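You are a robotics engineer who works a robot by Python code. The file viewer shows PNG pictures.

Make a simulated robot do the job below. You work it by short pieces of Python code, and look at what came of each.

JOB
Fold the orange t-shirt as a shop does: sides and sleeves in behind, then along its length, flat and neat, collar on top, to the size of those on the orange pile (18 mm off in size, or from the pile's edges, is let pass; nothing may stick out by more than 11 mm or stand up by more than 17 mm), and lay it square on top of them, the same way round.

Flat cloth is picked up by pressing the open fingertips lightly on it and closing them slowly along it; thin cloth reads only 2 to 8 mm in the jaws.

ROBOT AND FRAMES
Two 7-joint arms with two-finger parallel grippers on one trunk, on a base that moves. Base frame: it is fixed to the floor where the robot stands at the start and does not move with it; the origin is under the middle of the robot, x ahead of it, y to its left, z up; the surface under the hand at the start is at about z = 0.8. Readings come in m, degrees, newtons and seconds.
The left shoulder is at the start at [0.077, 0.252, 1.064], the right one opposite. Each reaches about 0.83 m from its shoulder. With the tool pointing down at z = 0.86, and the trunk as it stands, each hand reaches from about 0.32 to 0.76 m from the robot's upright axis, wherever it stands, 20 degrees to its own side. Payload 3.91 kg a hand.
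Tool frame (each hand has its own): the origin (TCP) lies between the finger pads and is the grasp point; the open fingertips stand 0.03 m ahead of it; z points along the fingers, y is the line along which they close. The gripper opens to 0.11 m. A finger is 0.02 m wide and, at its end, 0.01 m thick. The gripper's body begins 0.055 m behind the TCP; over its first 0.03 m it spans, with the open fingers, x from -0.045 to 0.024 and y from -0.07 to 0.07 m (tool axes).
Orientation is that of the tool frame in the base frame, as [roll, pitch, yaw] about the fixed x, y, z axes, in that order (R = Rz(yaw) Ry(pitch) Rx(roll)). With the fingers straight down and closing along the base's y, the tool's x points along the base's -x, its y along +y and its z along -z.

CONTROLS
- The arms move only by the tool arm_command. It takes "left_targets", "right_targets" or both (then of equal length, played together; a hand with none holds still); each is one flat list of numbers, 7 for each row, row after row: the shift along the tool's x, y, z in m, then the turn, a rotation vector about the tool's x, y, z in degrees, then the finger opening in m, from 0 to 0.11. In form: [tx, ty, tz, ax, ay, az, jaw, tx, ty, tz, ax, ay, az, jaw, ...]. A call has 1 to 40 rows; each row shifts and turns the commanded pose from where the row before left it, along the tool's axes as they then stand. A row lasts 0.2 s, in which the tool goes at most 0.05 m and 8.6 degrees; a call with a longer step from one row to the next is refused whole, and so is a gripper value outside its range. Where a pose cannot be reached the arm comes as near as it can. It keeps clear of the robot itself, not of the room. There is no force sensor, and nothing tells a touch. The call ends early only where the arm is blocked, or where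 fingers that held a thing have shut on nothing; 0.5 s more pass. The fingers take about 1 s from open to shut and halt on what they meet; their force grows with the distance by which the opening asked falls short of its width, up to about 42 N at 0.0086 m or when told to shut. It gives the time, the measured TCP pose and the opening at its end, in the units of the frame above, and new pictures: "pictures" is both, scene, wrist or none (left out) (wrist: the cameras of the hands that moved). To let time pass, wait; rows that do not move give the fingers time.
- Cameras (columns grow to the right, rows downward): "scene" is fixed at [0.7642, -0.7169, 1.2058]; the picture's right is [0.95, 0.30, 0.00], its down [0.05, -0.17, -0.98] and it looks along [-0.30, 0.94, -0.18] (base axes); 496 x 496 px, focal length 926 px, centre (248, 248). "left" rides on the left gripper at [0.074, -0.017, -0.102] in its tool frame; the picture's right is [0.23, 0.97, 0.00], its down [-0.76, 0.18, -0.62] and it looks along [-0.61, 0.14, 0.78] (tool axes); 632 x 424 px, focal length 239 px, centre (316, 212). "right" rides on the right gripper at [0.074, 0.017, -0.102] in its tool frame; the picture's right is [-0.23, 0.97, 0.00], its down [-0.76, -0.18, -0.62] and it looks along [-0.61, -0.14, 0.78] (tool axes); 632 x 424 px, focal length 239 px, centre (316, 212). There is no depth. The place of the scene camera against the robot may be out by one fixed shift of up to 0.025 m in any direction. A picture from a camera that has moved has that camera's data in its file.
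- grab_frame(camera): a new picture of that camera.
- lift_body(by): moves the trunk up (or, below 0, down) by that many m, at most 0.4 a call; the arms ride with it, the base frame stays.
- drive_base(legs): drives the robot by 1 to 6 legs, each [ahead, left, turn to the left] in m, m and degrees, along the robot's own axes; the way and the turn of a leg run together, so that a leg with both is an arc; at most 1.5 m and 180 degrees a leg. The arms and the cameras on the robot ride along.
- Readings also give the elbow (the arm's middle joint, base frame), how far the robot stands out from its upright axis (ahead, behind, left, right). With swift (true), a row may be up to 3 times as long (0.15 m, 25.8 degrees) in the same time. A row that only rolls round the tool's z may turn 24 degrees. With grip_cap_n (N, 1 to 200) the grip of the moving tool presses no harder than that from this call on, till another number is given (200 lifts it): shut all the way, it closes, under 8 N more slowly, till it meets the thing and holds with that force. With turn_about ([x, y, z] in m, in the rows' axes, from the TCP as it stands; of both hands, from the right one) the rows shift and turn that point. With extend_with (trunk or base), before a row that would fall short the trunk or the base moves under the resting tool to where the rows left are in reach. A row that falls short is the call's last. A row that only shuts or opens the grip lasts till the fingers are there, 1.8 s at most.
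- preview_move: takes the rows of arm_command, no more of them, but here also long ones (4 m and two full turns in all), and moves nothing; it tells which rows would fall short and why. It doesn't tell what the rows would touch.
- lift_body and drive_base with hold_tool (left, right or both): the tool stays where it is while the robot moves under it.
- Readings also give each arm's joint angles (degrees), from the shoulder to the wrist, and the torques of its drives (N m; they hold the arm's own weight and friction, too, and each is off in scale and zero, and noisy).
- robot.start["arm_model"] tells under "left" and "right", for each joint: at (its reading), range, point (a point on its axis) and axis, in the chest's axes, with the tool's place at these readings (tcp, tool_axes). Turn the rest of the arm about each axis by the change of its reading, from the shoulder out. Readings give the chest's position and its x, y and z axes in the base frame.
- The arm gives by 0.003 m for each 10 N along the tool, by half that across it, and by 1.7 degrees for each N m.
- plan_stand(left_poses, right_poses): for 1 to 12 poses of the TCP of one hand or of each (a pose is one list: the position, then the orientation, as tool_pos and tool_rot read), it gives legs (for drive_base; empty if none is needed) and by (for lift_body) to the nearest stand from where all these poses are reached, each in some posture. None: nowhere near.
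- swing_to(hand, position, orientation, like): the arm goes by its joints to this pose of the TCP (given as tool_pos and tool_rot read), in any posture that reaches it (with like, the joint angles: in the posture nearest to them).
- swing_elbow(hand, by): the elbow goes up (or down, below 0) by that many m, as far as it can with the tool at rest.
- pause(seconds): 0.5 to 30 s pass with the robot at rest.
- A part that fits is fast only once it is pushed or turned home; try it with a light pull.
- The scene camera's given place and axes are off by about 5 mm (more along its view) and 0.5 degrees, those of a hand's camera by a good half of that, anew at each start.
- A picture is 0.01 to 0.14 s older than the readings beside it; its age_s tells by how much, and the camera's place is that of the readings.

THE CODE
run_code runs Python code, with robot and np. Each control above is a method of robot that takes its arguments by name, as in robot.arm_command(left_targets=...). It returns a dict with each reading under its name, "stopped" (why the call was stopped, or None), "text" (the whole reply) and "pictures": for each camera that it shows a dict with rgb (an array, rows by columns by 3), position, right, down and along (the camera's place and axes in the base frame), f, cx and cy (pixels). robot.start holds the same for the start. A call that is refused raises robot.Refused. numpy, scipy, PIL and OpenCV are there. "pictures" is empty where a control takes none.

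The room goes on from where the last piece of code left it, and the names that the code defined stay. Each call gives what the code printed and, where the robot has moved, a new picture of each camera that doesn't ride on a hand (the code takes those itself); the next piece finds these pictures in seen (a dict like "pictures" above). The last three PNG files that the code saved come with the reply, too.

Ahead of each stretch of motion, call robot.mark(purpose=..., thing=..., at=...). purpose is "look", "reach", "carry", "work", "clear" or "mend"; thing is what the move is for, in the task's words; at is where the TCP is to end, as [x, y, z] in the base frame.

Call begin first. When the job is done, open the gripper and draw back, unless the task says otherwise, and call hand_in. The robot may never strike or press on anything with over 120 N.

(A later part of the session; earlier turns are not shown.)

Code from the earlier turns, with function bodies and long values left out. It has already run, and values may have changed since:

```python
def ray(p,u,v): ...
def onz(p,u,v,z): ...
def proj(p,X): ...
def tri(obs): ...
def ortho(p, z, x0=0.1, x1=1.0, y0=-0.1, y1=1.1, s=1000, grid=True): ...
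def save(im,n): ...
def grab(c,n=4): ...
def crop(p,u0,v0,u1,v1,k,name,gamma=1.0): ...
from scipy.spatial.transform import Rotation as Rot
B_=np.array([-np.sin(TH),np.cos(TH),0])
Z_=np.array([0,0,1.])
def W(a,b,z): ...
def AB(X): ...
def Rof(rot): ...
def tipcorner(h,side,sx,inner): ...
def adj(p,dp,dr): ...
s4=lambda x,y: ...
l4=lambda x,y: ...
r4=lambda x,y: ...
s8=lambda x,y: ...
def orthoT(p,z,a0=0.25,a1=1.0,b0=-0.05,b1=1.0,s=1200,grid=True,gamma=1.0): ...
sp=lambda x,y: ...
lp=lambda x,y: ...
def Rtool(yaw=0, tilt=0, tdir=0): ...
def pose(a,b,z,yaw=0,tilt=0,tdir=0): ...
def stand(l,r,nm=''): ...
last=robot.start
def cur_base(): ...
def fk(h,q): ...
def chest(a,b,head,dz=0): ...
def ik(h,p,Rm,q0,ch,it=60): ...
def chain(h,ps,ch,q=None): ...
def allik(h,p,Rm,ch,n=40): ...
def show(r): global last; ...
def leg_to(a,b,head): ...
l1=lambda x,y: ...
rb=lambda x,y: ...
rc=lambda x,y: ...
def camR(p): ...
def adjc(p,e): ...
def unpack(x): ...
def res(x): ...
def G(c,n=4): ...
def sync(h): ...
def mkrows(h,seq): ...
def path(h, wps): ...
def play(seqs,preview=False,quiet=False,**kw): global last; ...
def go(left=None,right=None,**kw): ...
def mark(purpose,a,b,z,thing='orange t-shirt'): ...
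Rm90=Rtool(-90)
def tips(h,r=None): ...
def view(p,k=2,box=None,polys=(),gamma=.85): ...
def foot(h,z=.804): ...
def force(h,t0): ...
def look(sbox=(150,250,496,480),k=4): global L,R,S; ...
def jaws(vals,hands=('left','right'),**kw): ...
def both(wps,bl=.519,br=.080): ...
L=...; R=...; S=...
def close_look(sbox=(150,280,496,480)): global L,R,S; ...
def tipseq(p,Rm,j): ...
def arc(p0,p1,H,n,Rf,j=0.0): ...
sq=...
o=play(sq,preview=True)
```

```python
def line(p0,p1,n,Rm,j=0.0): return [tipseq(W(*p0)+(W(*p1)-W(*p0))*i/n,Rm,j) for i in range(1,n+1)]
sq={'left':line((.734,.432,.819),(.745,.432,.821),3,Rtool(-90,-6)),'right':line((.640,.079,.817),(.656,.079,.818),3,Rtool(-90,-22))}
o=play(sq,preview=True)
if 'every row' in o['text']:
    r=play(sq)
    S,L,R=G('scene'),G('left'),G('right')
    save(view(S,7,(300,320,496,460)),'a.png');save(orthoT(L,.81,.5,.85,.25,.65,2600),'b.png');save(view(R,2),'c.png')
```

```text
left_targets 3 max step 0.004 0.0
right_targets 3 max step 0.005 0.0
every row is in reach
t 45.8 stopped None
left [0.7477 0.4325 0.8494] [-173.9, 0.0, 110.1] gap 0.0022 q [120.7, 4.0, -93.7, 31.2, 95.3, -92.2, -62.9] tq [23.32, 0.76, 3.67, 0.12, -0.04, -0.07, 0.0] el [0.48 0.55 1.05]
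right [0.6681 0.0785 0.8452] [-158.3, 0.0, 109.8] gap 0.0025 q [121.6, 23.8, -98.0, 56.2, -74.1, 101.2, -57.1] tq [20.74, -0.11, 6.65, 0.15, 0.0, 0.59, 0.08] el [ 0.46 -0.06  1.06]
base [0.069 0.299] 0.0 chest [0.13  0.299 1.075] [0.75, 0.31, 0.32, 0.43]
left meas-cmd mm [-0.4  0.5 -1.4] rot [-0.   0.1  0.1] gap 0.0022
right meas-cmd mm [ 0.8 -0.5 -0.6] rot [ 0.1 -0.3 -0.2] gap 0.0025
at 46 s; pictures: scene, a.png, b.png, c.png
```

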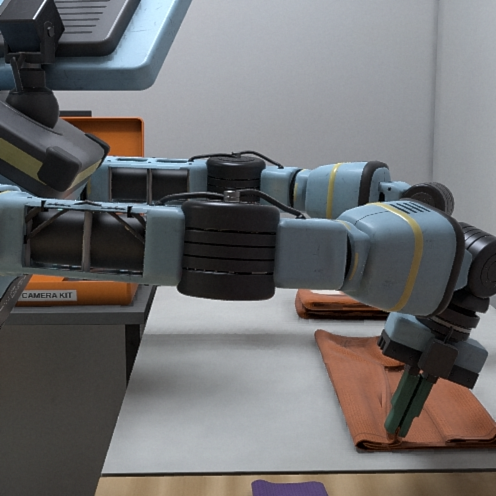

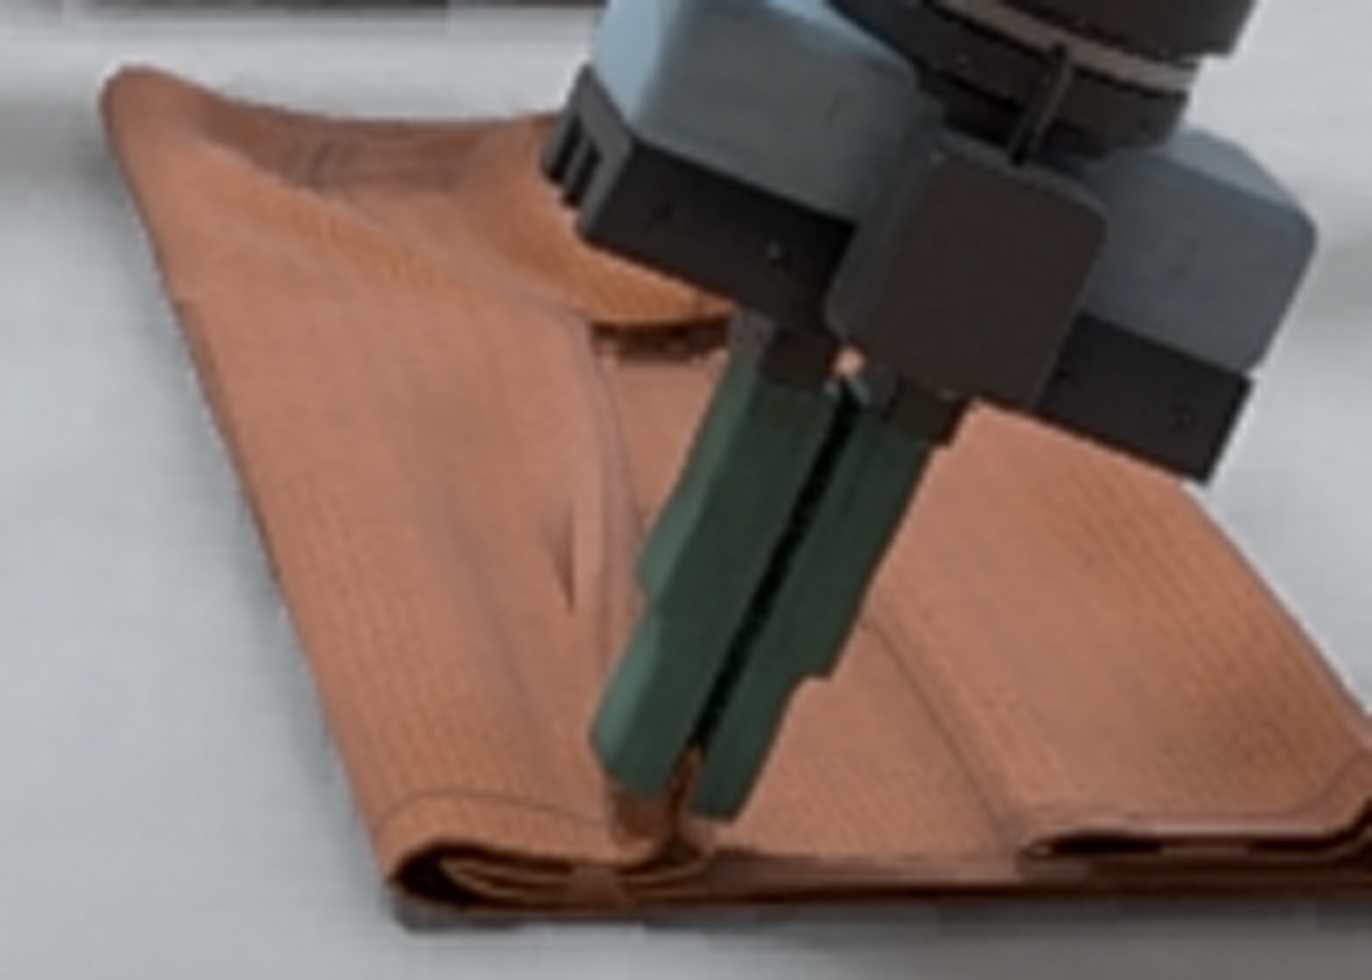

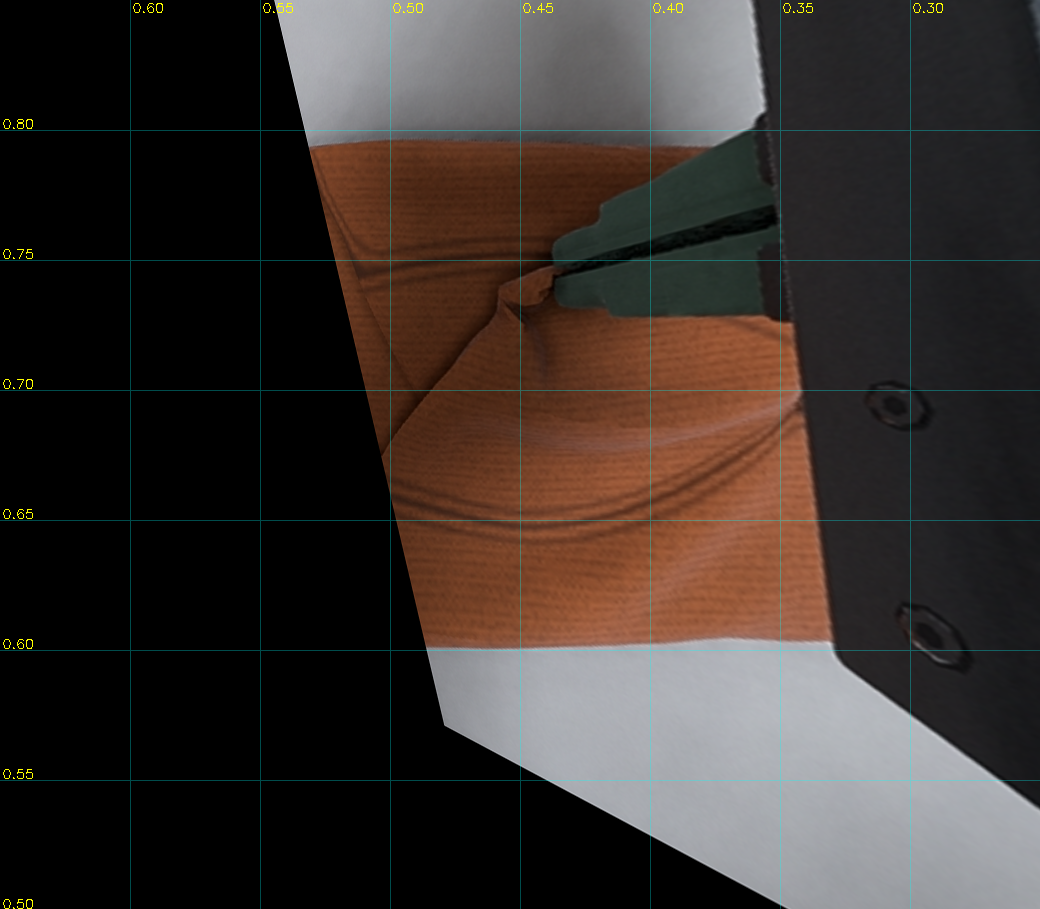

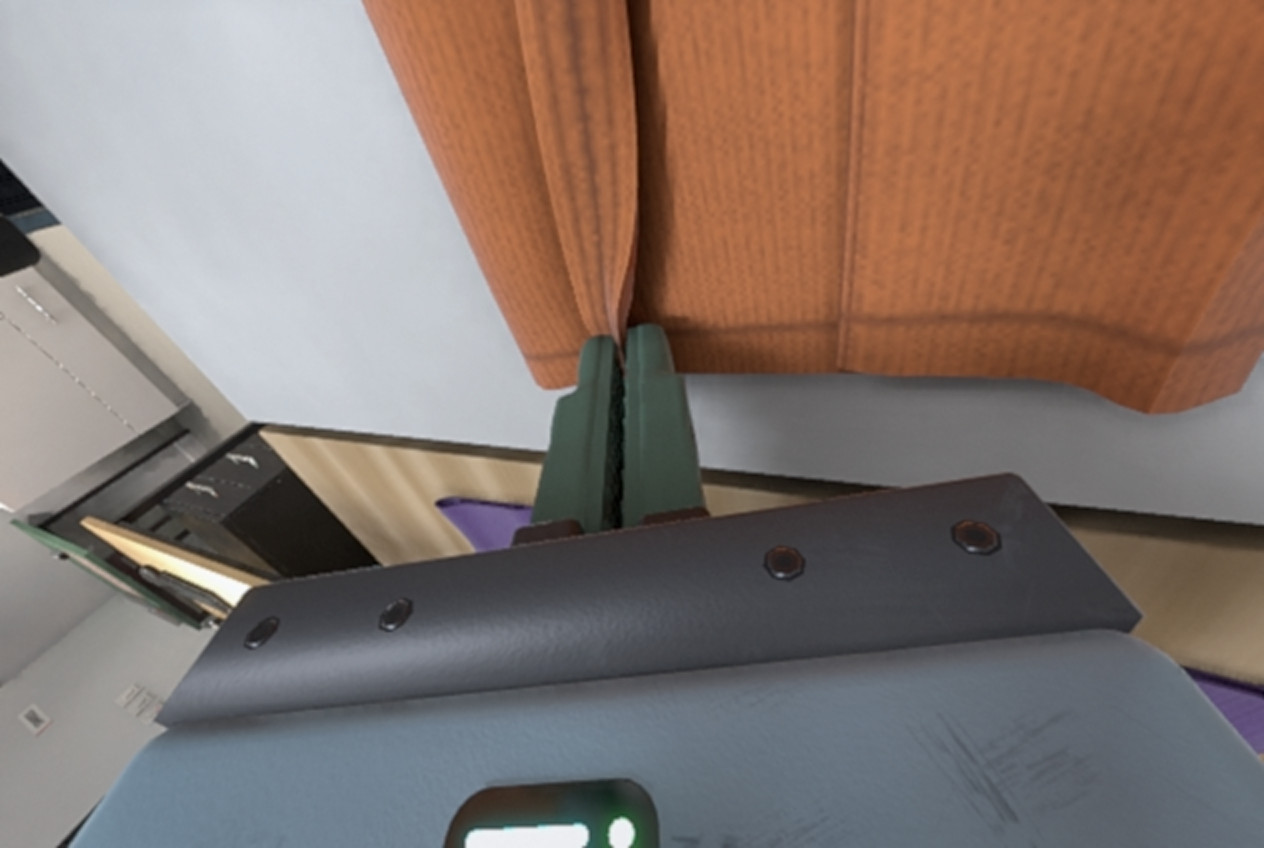

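```python
for a in(.85,.9,.95,1.0,1.1): stand([pose(a,.52,.84,-90)],[pose(a,.08,.84,-90)],f'far {a}')
stand([pose(.775,.08,.835,-180),pose(.775,.52,.86,-180)],[pose(.625,.08,.835,0),pose(.625,.52,.86,0)],'len')
stand([pose(.775,.08,.835,-180),pose(.775,.52,.86,-180,30,-90)],[pose(.625,.08,.835,0),pose(.625,.52,.86,0,30,-90)],'len tilt')
stand([pose(.775,.08,.835,-180),pose(.775,.3,1.1,-180)],[pose(.625,.08,.835,0),pose(.625,.3,1.1,0)],'len up')
stand([pose(.85,.823,1.11,-90,30),pose(.6,.823,.88,-90,45)],[pose(.85,.673,1.11,90,30),pose(.6,.673,.88,90,45)],'pile')
qL=last['left_joint angles'];qR=last['right_joint angles']
for stn in[(.2,.33,-15),(.22,.38,-25)]:
    ch=chest(*stn);print(stn)
    chain('left',[(.75,.3,.95,-135),(.775,.08,.835,-180),(.775,.3,1.0,-180),(.775,.52,.86,-180,25,-90),(.775,.316,.84,-180),(.775,.316,1.1,-180)],ch,qL)
    chain('right',[(.62,.1,.95,-45),(.625,.08,.835,0),(.625,.3,1.0,0),(.625,.52,.86,0,25,-90),(.625,.316,.84,0),(.625,.316,1.1,0)],ch,qR)
```

```text
far 0.85 [[0.225, 0.075, 0.0]] by 0.1 ab [0.294 0.374] head 0.0
far 0.9 [[0.225, 0.075, 0.0]] by 0.1 ab [0.294 0.374] head 0.0
far 0.95 None
far 1.0 None
far 1.1 None
len None
len tilt None
len up [[0.225, 0.075, 0.0], [0.0, 0.0, -30.0]] by 0.1 ab [0.294 0.374] head -30.0
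pile None
(0.2, 0.33, -15)
left (0.75, 0.3, 0.95, -135) [133  27 -92  92 100 -92 -55] 0.000 0.0 [0.67 0.6  1.12]
left (0.775, 0.08, 0.835, -180) [ 118  -21  -92   15   89  -87 -125] 0.047 4.2 [0.59 0.33 1.04]
left (0.775, 0.3, 1.0, -180) [ 137   25  -91   83  103  -97 -106] 0.000 0.0 [0.66 0.58 1.14]
left (0.775, 0.52, 0.86, -180, 25, -90) [ 114   71  -85  105  104  -69 -135] 0.000 0.0 [0.55 0.81 1.05]
left (0.775, 0.316, 0.84, -180) [ 121   29  -94   89   89  -85 -104] 0.000 0.0 [0.67 0.6  1.06]
left (0.775, 0.316, 1.1, -180) [ 148   23  -91   75  111 -105 -111] 0.000 0.0 [0.64 0.58 1.2 ]
right (0.62, 0.1, 0.95, -45) [135  33 -92 109 -78  91 -73] 0.000 0.0 [ 0.45 -0.16  1.13]
right (0.625, 0.08, 0.835, 0) [ 123   35  -98  110  -92   83 -120] 0.000 0.0 [ 0.45 -0.17  1.07]
right (0.625, 0.3, 1.0, 0) [ 141    1  -88   91  -72   92 -105] 0.000 0.0 [0.52 0.01 1.17]
right (0.625, 0.52, 0.86, 0, 25, -90) [ 120  -21  -95   43  -94  111 -104] 0.269 27.6 [0.54 0.13 1.05]
right (0.625, 0.316, 0.84, 0) [ 120   -2  -94   92  -92   87 -101] 0.000 0.0 [0.54 0.02 1.05]
right (0.625, 0.316, 1.1, 0) [ 150   -4  -82   78  -64  101 -109] 0.000 0.0 [0.5  0.04 1.22]
(0.22, 0.38, -25)
left (0.75, 0.3, 0.95, -135) [134  35 -92 101 100 -93 -44] 0.000 0.0 [0.72 0.61 1.12]
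left (0.775, 0.08, 0.835, -180) [ 119  -10  -94   38   91  -86 -108] 0.000 0.0 [0.65 0.36 1.05]
left (0.775, 0.3, 1.0, -180) [138  33 -91  93 104 -97 -95] 0.000 0.0 [0.72 0.6  1.15]
left (0.775, 0.52, 0.86, -180, 25, -90) [ 116   84  -89  118  101  -64 -125] 0.000 0.0 [0.59 0.85 1.06]
left (0.775, 0.316, 0.84, -180) [121  38 -94  99  88 -85 -93] 0.000 0.0 [0.73 0.62 1.06]
left (0.775, 0.316, 1.1, -180) [ 149   32  -91   85  112 -105  -99] 0.000 0.0 [0.7 0.6 1.2]
right (0.62, 0.1, 0.95, -45) [135  27 -92 103 -78  91 -84] 0.000 0.0 [ 0.41 -0.12  1.13]
right (0.625, 0.08, 0.835, 0) [ 123   29  -98  103  -91   82 -131] 0.000 0.0 [ 0.4  -0.13  1.07]
right (0.625, 0.3, 1.0, 0) [ 141   -2  -87   90  -71   92 -112] 0.000 0.0 [0.49 0.03 1.17]
right (0.625, 0.52, 0.86, 0, 25, -90) [ 120  -21  -95   54  -95  111 -103] 0.260 27.6 [0.52 0.13 1.05]
right (0.625, 0.316, 0.84, 0) [ 120   -5  -94   93  -92   87 -107] 0.000 0.0 [0.51 0.03 1.05]
right (0.625, 0.316, 1.1, 0) [ 150   -6  -81   78  -64  100 -116] 0.000 0.0 [0.47 0.06 1.22]
at 46 s; pictures: scene
```

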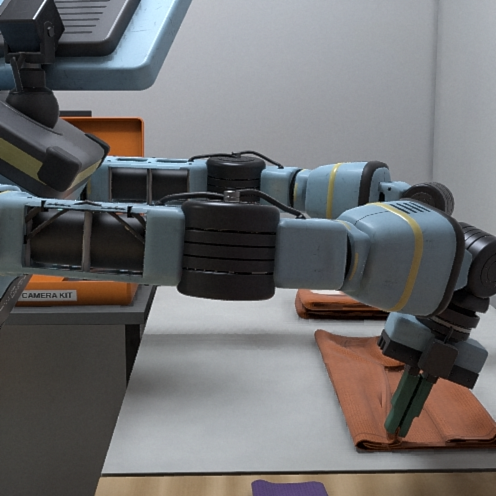

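```python
mark('clear',.67,.08,.89)
r=jaws([.026],quiet=True)
r=go([(3,.748,.432,.885,Rtool(-90,-4),.03)],[(3,.678,.079,.885,Rtool(-90,-16),.03)],quiet=True)
mark('reach',.625,.085,.84)
r=go([(6,.71,.41,.98,Rtool(-125,0),.04)],[(6,.60,.12,.97,Rtool(-50,0),.04)])
S,L,R=G('scene'),G('left'),G('right')
save(view(S,6,(290,310,496,470)),'a.png')
save(orthoT(L,.81,.5,.9,0,.65,1900),'b.png');save(orthoT(R,.81,.5,.9,0,.65,1900),'c.png')
```

```text
left meas-cmd mm [-0.5  0.8 -1.2] rot [-0.   0.   0.1] gap 0.0262
right meas-cmd mm [ 0.6 -0.5 -0.6] rot [-0.   0.1 -0.2] gap 0.0255
left meas-cmd mm [ 0.4  0.6 -0.8] rot [0.1 0.1 0.1] gap 0.0293
right meas-cmd mm [ 0.5 -0.4 -0.3] rot [-0.2  0.  -0.2] gap 0.0285
t 49.2 stopped None
left [0.7098 0.4102 0.9795] [179.8, -0.1, 74.9] gap 0.0403 q [132.1, 13.9, -88.6, 58.1, 96.1, -98.1, -80.4] tq [21.39, 0.22, 6.29, -0.65, 0.1, -0.13, -0.07] el [0.47 0.6  1.12]
right [0.6001 0.1197 0.9702] [179.7, 0.2, 150.2] gap 0.0395 q [135.1, 37.6, -91.4, 97.6, -79.2, 94.9, -69.8] tq [17.22, -1.47, 9.04, -1.0, -0.1, 0.42, 0.06] el [ 0.42 -0.13  1.13]
base [0.069 0.299] 0.0 chest [0.13  0.299 1.075] [0.7, 0.31, 0.37, 0.5]
left meas-cmd mm [-0.2  0.2 -0.5] rot [ 0.  -0.2 -0.1] gap 0.0403
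right meas-cmd mm [ 0.1 -0.3  0.2] rot [ 0.2 -0.3  0.2] gap 0.0395
at 49 s; pictures: scene, a.png, b.png, c.png
```

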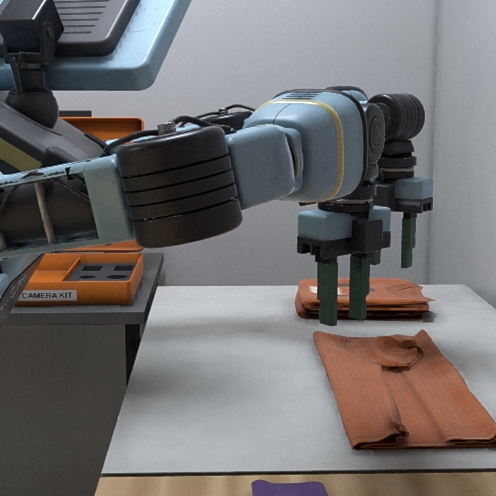

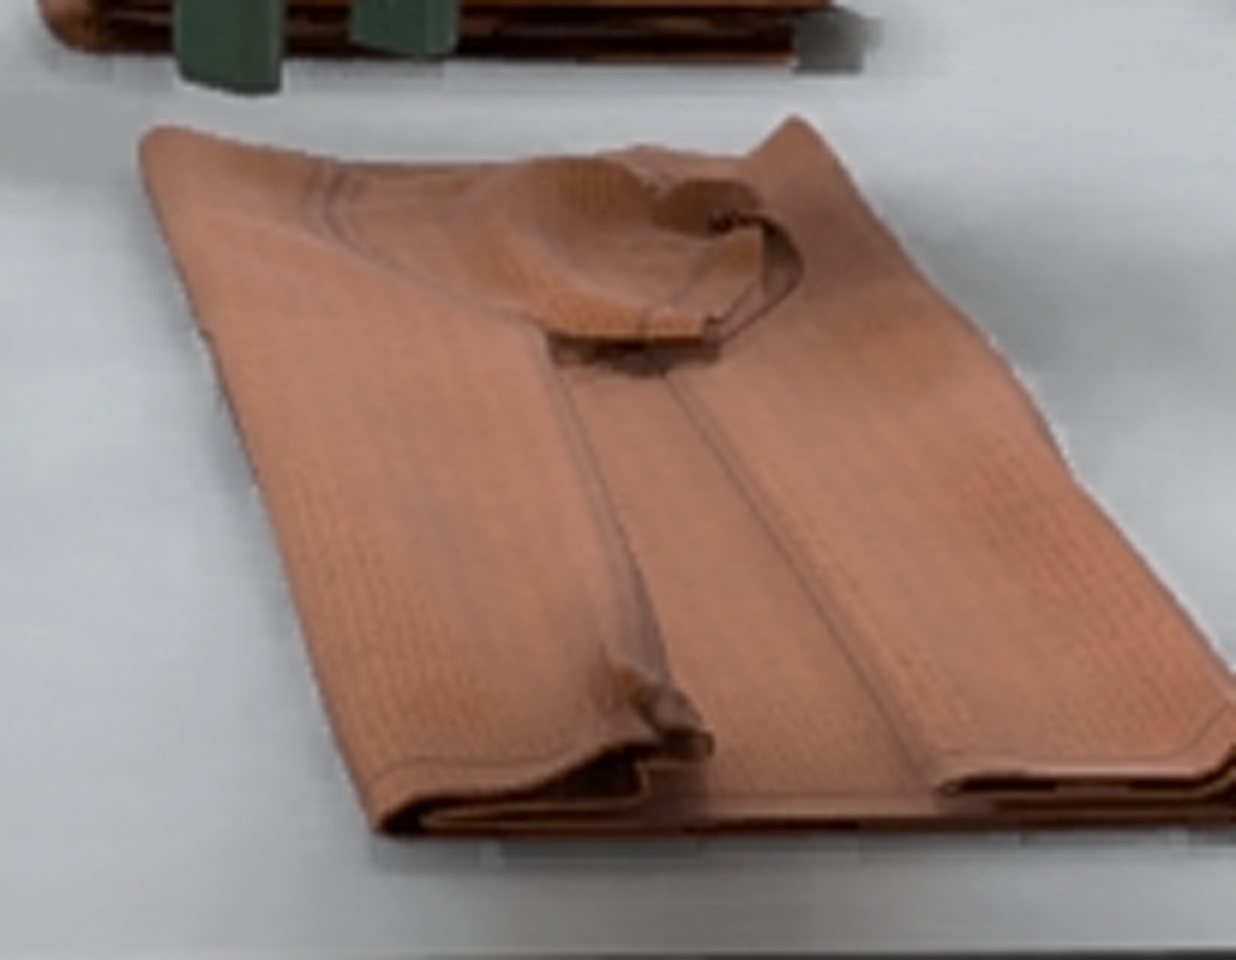

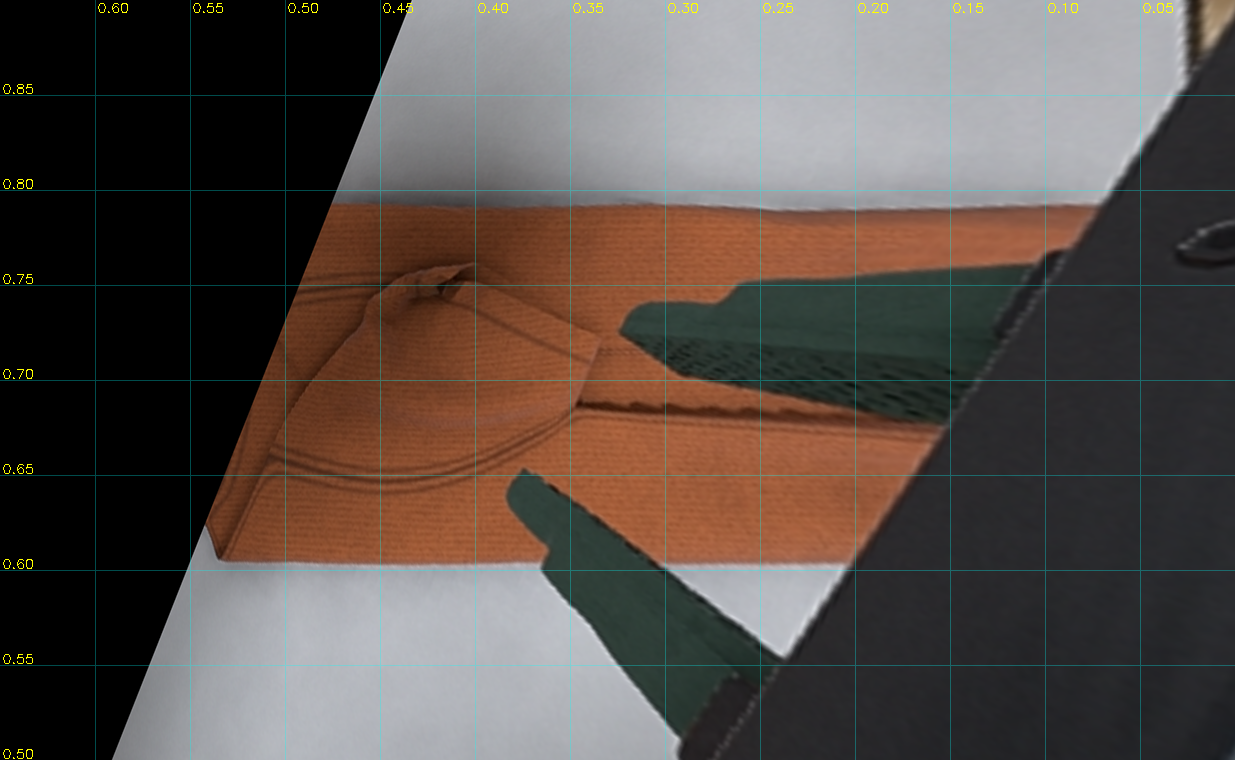

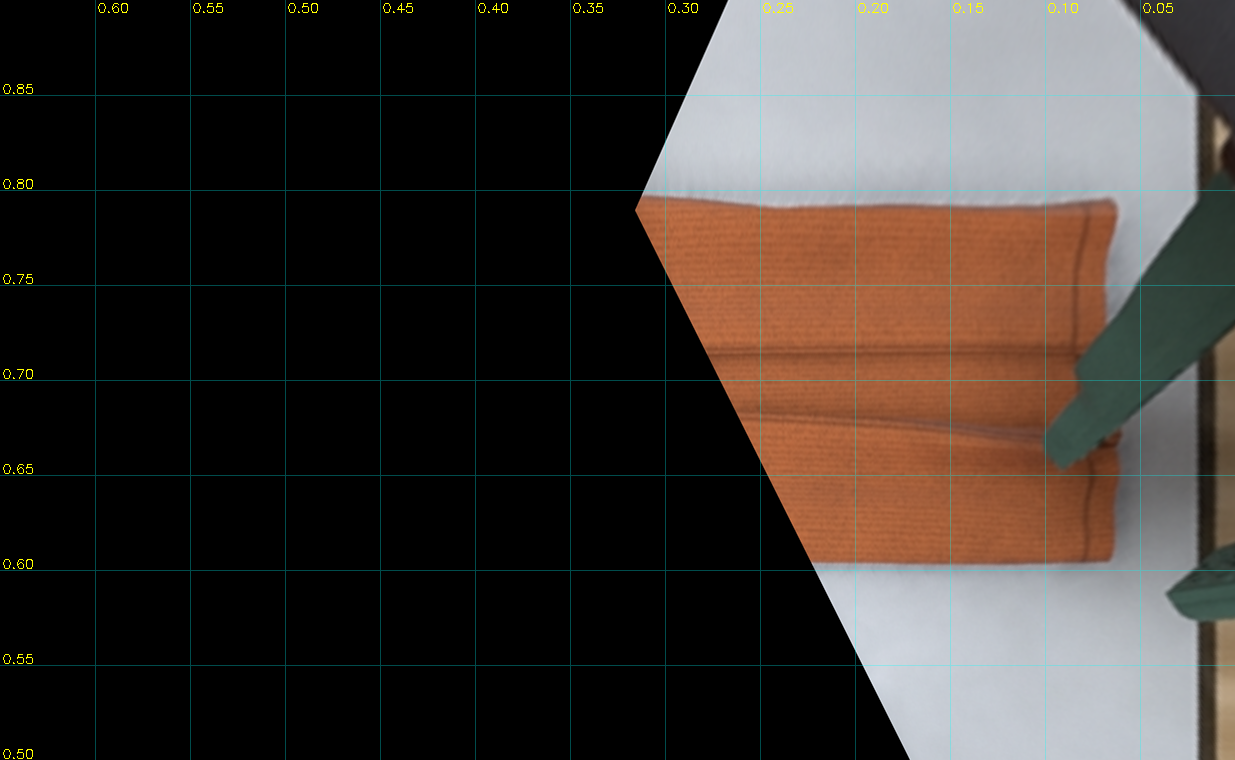

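```python
def onb(p,u,v,b):
    o,d=ray(p,u,v);return AB(o+d*(b-o@B_)/(d@B_))
sc=lambda x,y:(290+x/6,310+y/6)
for n,uv,b in[('mound',sc(575,157),.465),('mound2',sc(715,180),.445),('cuff',sc(765,215),.42),('lowcorner',sc(720,335),.335),('far sh',sc(797,115),.53),('near sh',sc(160,127),.533),('hemcorner',sc(680,700),.075),('hemcorner',sc(620,660),.09),('far hem',sc(1236,705),.08),('flap',sc(1050,778),.068)]:
    print(n,np.round(onb(S,*uv,b),3))
save(view(L,4,(150,0,480,260)),'b.png')
def robot_map(stn):
    # maps a pose wanted at stand stn to the same pose against the robot as it now stands
    x,y,h=last['robot x, y, heading'];Rz=Rot.from_rotvec(Z_*np.radians(h-20-stn[2])).as_matrix();o=W(stn[0],stn[1],0)
    return lambda p,Rm:(Rz@(p-o)+[x,y,0],Rz@Rm)
def mapped(stn,wps):
    m=robot_map(stn);out=[]
    for n,a,b,z,Rm,j in wps:
        p,Q=m(W(a,b,z),Rm);out.append((n,*AB(p),Q,j))
    return out
RL,RR=Rtool(-180),Rtool(0)
ST1=(.21,.27,-12);ST2=(.21,.46,-12)
wl=mapped(ST1,[(8,.77,.10,.96,RL,.04),(5,.77,.085,.833,RL,.04),(6,.77,.16,.95,RL,.0)])+mapped(ST2,[(3,.77,.40,.95,RL,0),(6,.77,.51,.86,Rtool(-180,12,-90),0),(4,.77,.45,.93,RL,.04),(6,.77,.32,.84,RL,.04),(8,.77,.32,1.1,RL,0)])
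wr=mapped(ST1,[(8,.625,.10,.96,RR,.04),(5,.625,.085,.833,RR,.04),(6,.625,.16,.95,RR,.0)])+mapped(ST2,[(3,.625,.40,.95,RR,0),(6,.625,.51,.86,Rtool(0,12,-90),0),(4,.625,.45,.93,RR,.04),(6,.625,.32,.84,RR,.04),(8,.625,.32,1.1,RR,0)])
def prev_sparse(wl,wr):
    return play({h:[(W(*w[1:4]),w[4],w[5]) for w in ws] for h,ws in(('left',wl),('right',wr))},preview=True)
o=prev_sparse(wl,wr)
```

```text
mound [0.715 0.465 0.826]
mound2 [0.748 0.445 0.825]
cuff [0.755 0.42  0.823]
lowcorner [0.727 0.335 0.817]
far sh [0.788 0.53  0.82 ]
near sh [0.613 0.533 0.817]
hemcorner [0.666 0.075 0.824]
hemcorner [0.657 0.09  0.827]
far hem [0.776 0.08  0.82 ]
flap [0.737 0.068 0.81 ]
left_targets 8 max step 0.26 43.0
right_targets 8 max step 0.26 62.0
every row is in reach
at 49 s; pictures: scene, b.png
```

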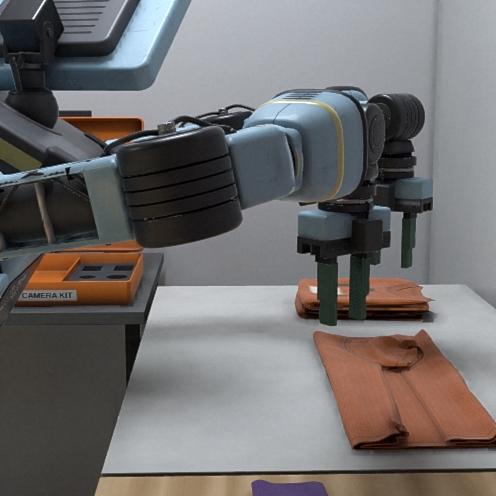

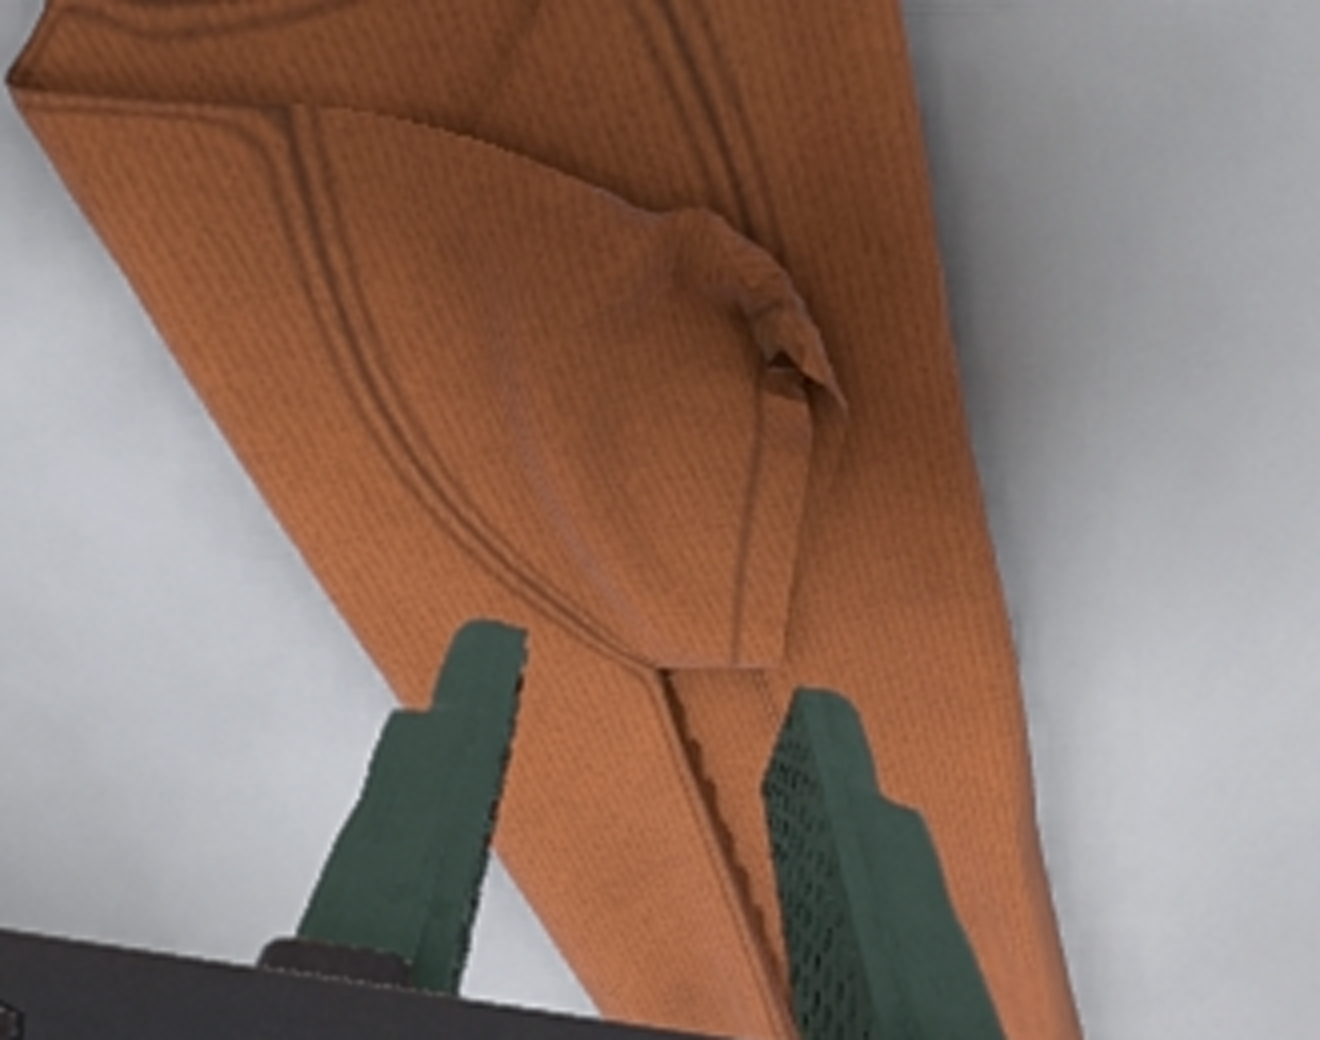

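```python
RLs=Rtool(-125,0);RRs=Rtool(-30)
wl=[(4,.719,.412,.875,RLs,.016),(2,.722,.416,.846,RLs,.016),(5,.764,.474,.8445,RLs,.016),(3,.755,.46,.90,RLs,.025)]
wr=[(4,.625,.086,.875,RRs,.012),(2,.632,.082,.843,RRs,.012),(5,.695,.082,.8415,RRs,.012),(3,.68,.095,.90,RRs,.025)]
o=go(wl,wr,preview=True)
if 'every row' in o['text']:
    mark('mend',.764,.474,.8445,'sleeve and hem of the orange t-shirt')
    r=go(wl,wr)
    S,L,R=G('scene'),G('left'),G('right')
    save(view(S,6,(290,310,496,470)),'a.png');save(view(L,2),'b.png');save(view(R,2),'c.png')
```

```text
left_targets 14 max step 0.032 0.0
right_targets 14 max step 0.031 5.0
every row is in reach
t 52.4 stopped None
left [0.7553 0.4603 0.8985] [-180.0, -0.2, 75.0] gap 0.0253 q [125.7, 12.6, -93.1, 44.4, 93.9, -90.8, -93.3] tq [22.57, 0.0, 5.15, -0.56, 0.11, -0.04, -0.13] el [0.48 0.6  1.08]
right [0.6802 0.0949 0.8997] [-180.0, 0.2, 169.9] gap 0.0245 q [127.6, 32.3, -94.3, 78.2, -85.4, 89.5, -104.1] tq [19.8, -0.28, 8.64, -0.02, -0.01, 0.39, 0.06] el [ 0.44 -0.1   1.09]
base [0.069 0.299] 0.0 chest [0.131 0.299 1.074] [0.74, 0.31, 0.36, 0.48]
left meas-cmd mm [ 0.3  0.3 -1.5] rot [ 0.2 -0.1  0. ] gap 0.0253
right meas-cmd mm [ 0.2 -0.1 -0.3] rot [-0.  -0.2 -0.1] gap 0.0245
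at 52 s; pictures: scene, a.png, b.png, c.png
```

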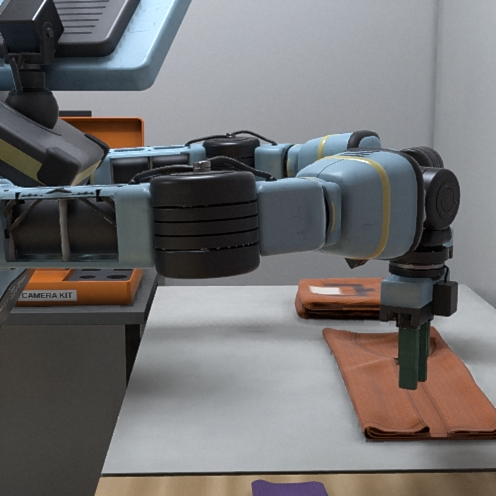

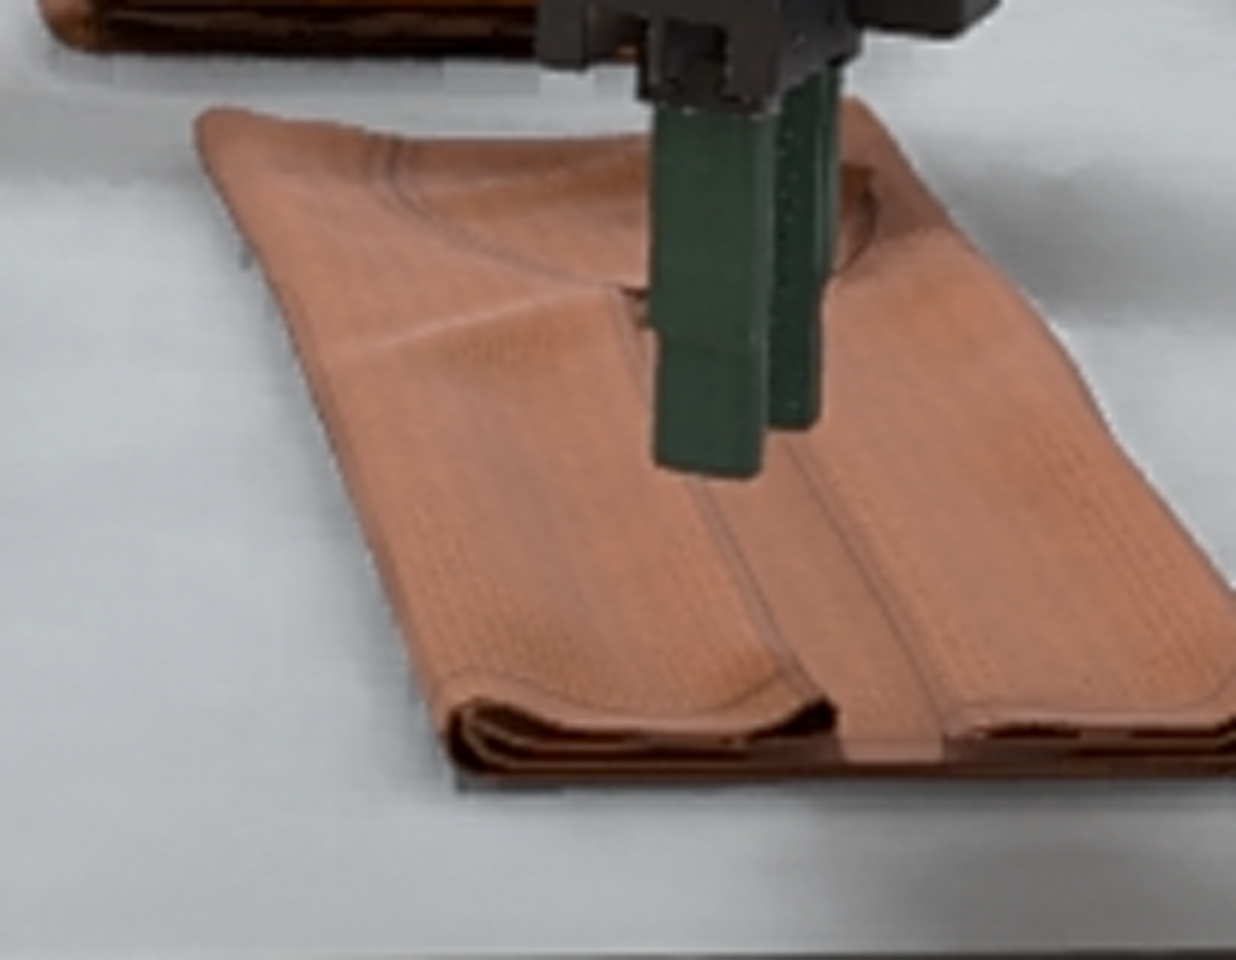

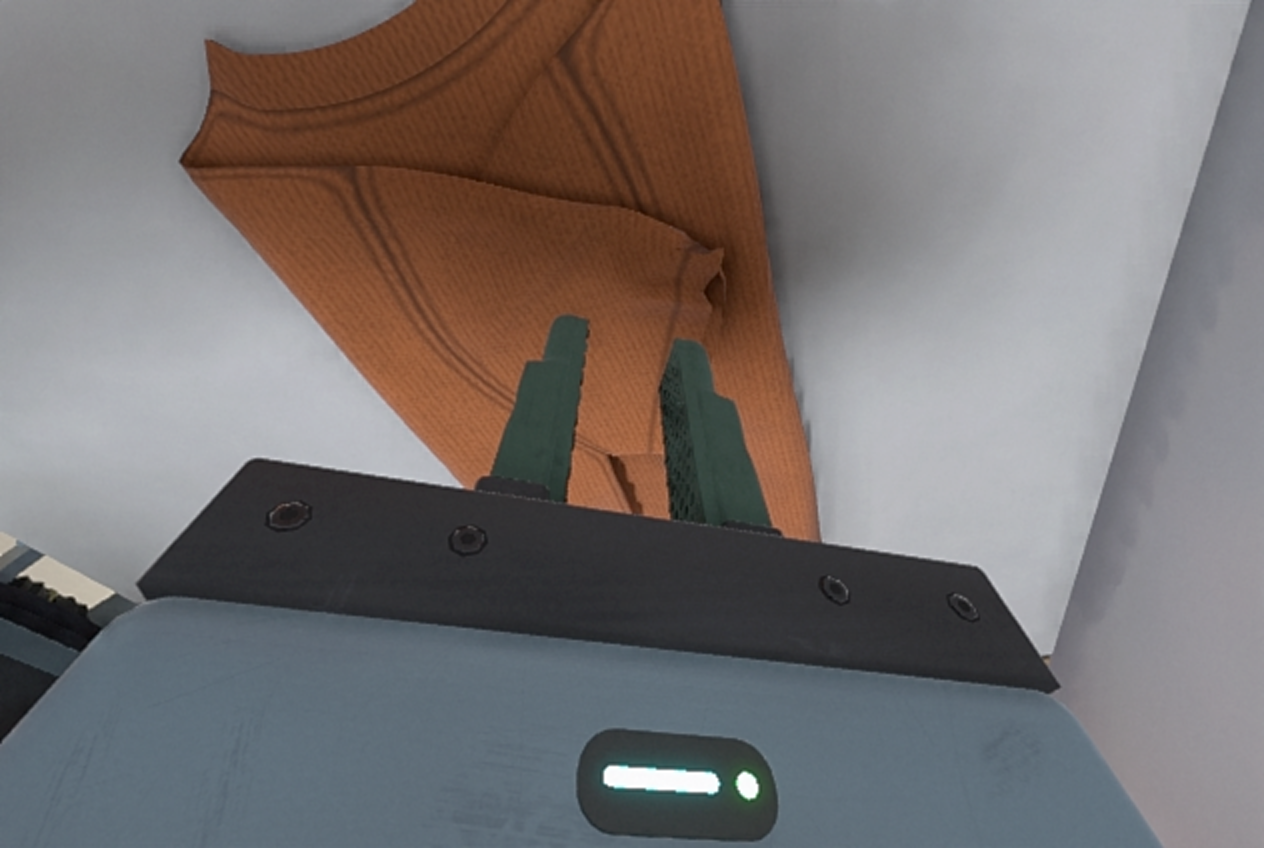

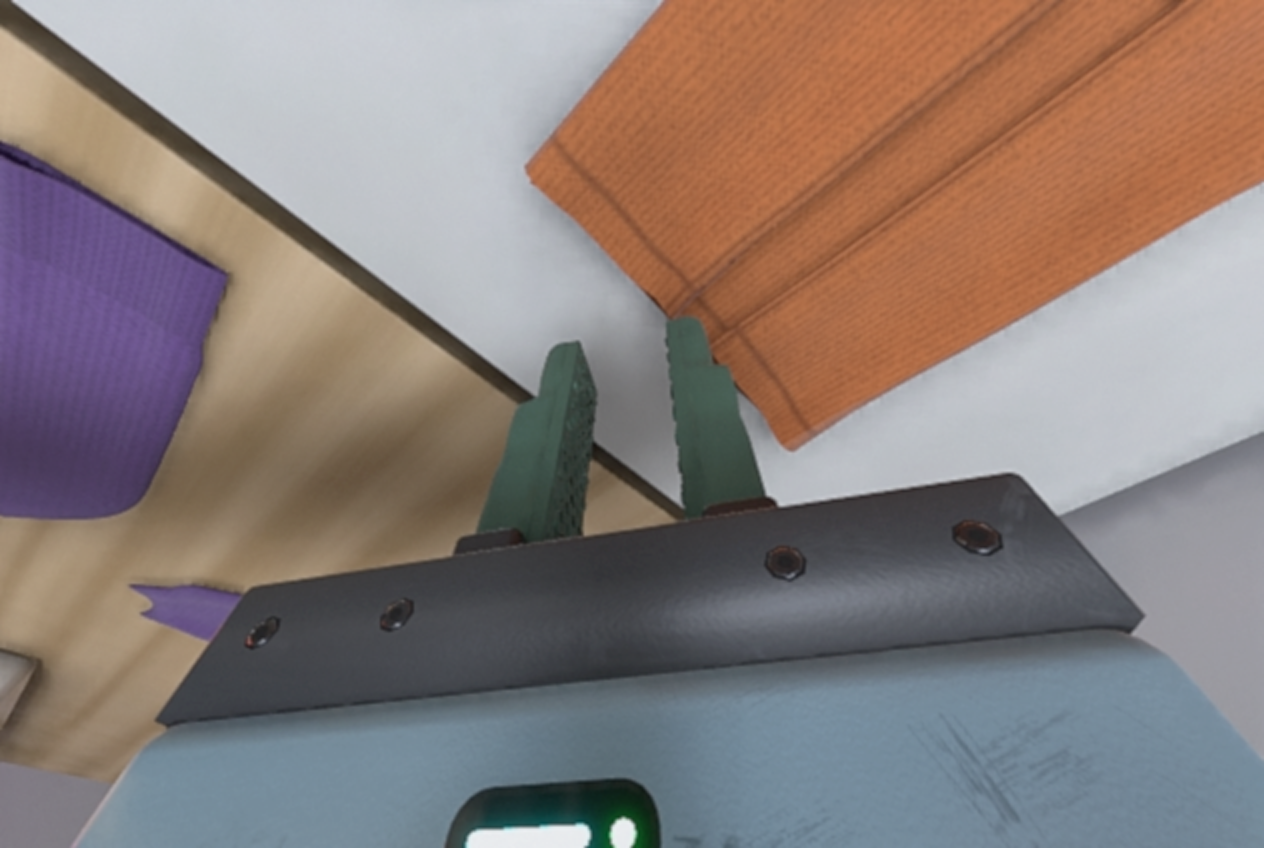

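```python
save(orthoT(S,.81,.5,.9,0,.65,1900),'a.png')
save(orthoT(L,.81,.5,.9,0,.65,1900),'b.png');save(orthoT(R,.81,.5,.9,0,.65,1900),'c.png')
```

```text
at 52 s; pictures: a.png, b.png, c.png
```

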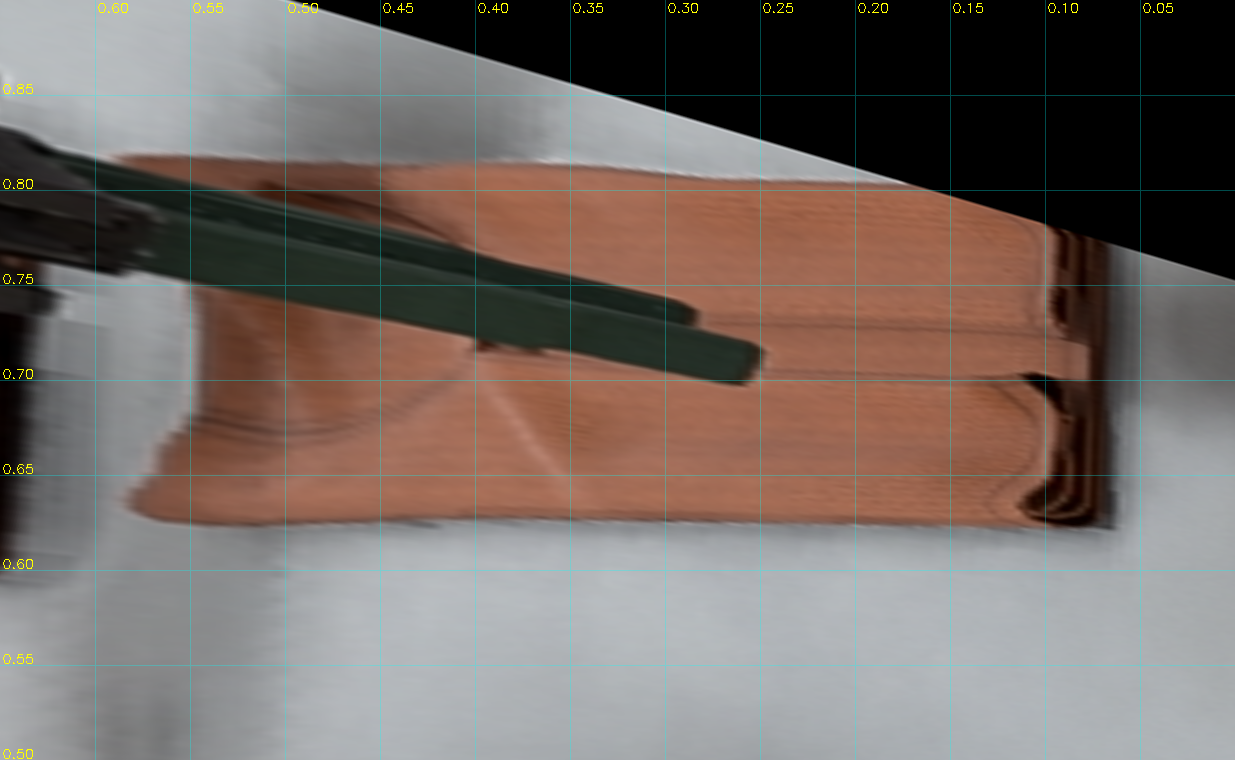

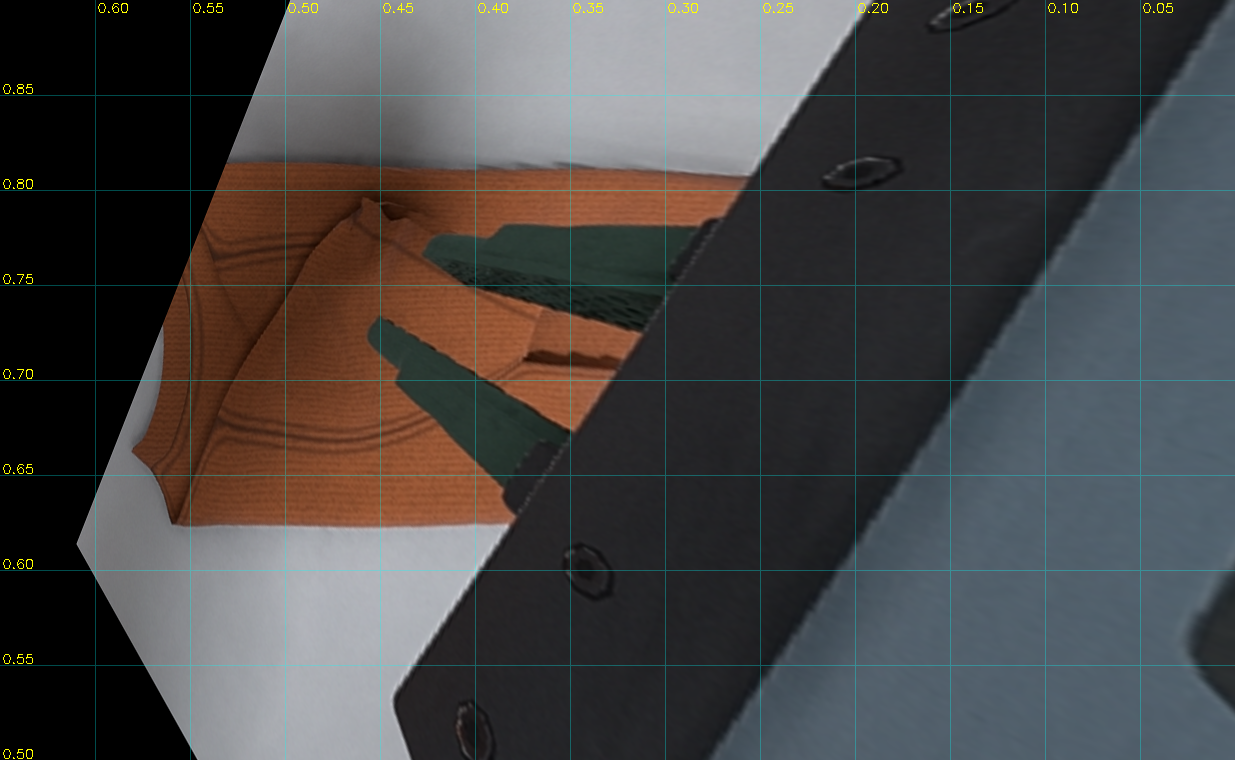

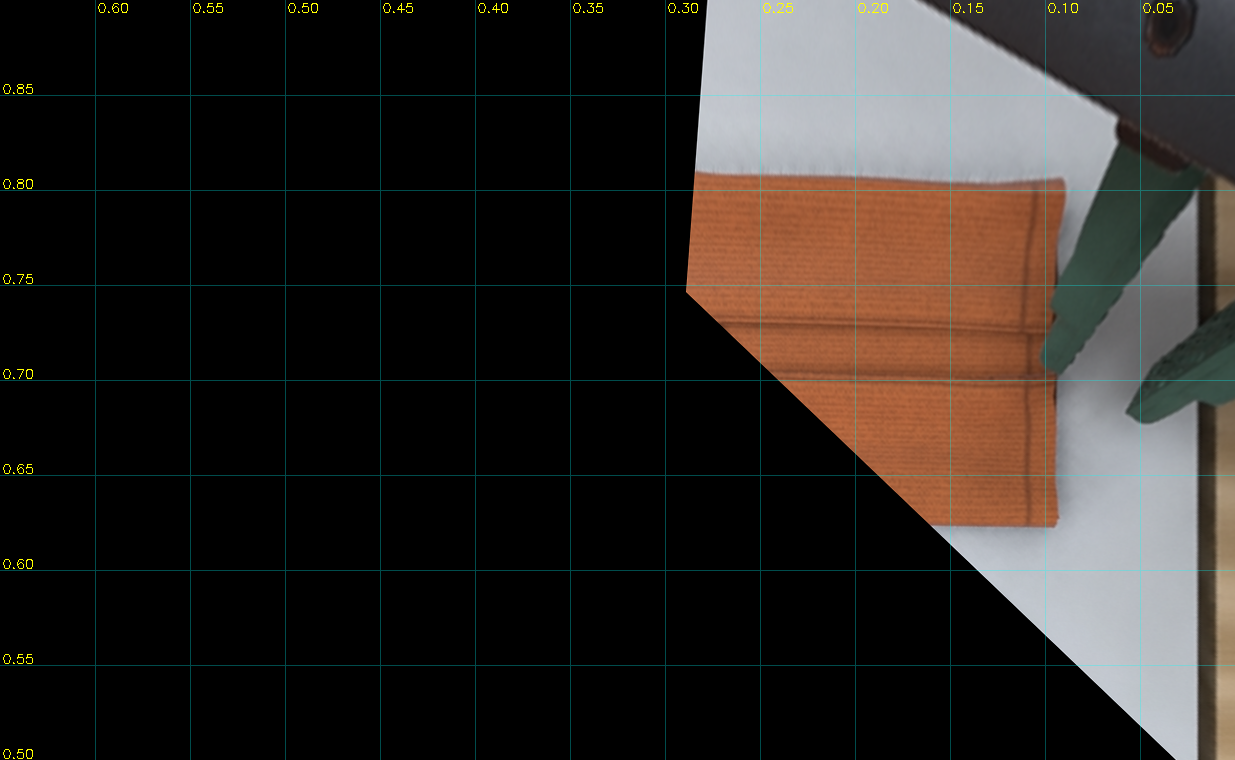

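```python
ST1=(.21,.30,-12);ST2=(.21,.48,-12)
aL,aR=.782,.645
def plan_len(a,yaw):
    Rm=Rtool(yaw)
    return mapped(ST1,[(8,a,.125,.94,Rm,.04),(5,a,.122,.835,Rm,.04),(6,a,.24,.98,Rm,.0)])+mapped(ST2,[(6,a,.535,.86,Rtool(yaw,25,-90),0),(4,a,.50,.93,Rm,.04),(6,a,.34,.84,Rm,.04),(8,a,.34,1.1,Rm,0)])
wl,wr=plan_len(aL,-180),plan_len(aR,0)
o=prev_sparse(wl,wr)
print(np.round(wl[0][1:4],3),np.round(wr[0][1:4],3))
o=go(wl[:1],wr[:1],preview=True)
```

```text
left_targets 7 max step 0.26 43.0
right_targets 7 max step 0.26 42.0
right hand would fall short: row 4, 5 (row 4: the arm would meet the robot's body; short by 0.042 m and 6.0 degrees; another posture of the arm reaches the last pose; with extend_with the robot looks for a place from which the rows are in reach)
[0.665 0.246 0.94 ] [0.531 0.218 0.94 ]
left_targets 8 max step 0.029 5.4
right_targets 8 max step 0.025 5.3
every row is in reach
at 52 s; pictures: scene
```

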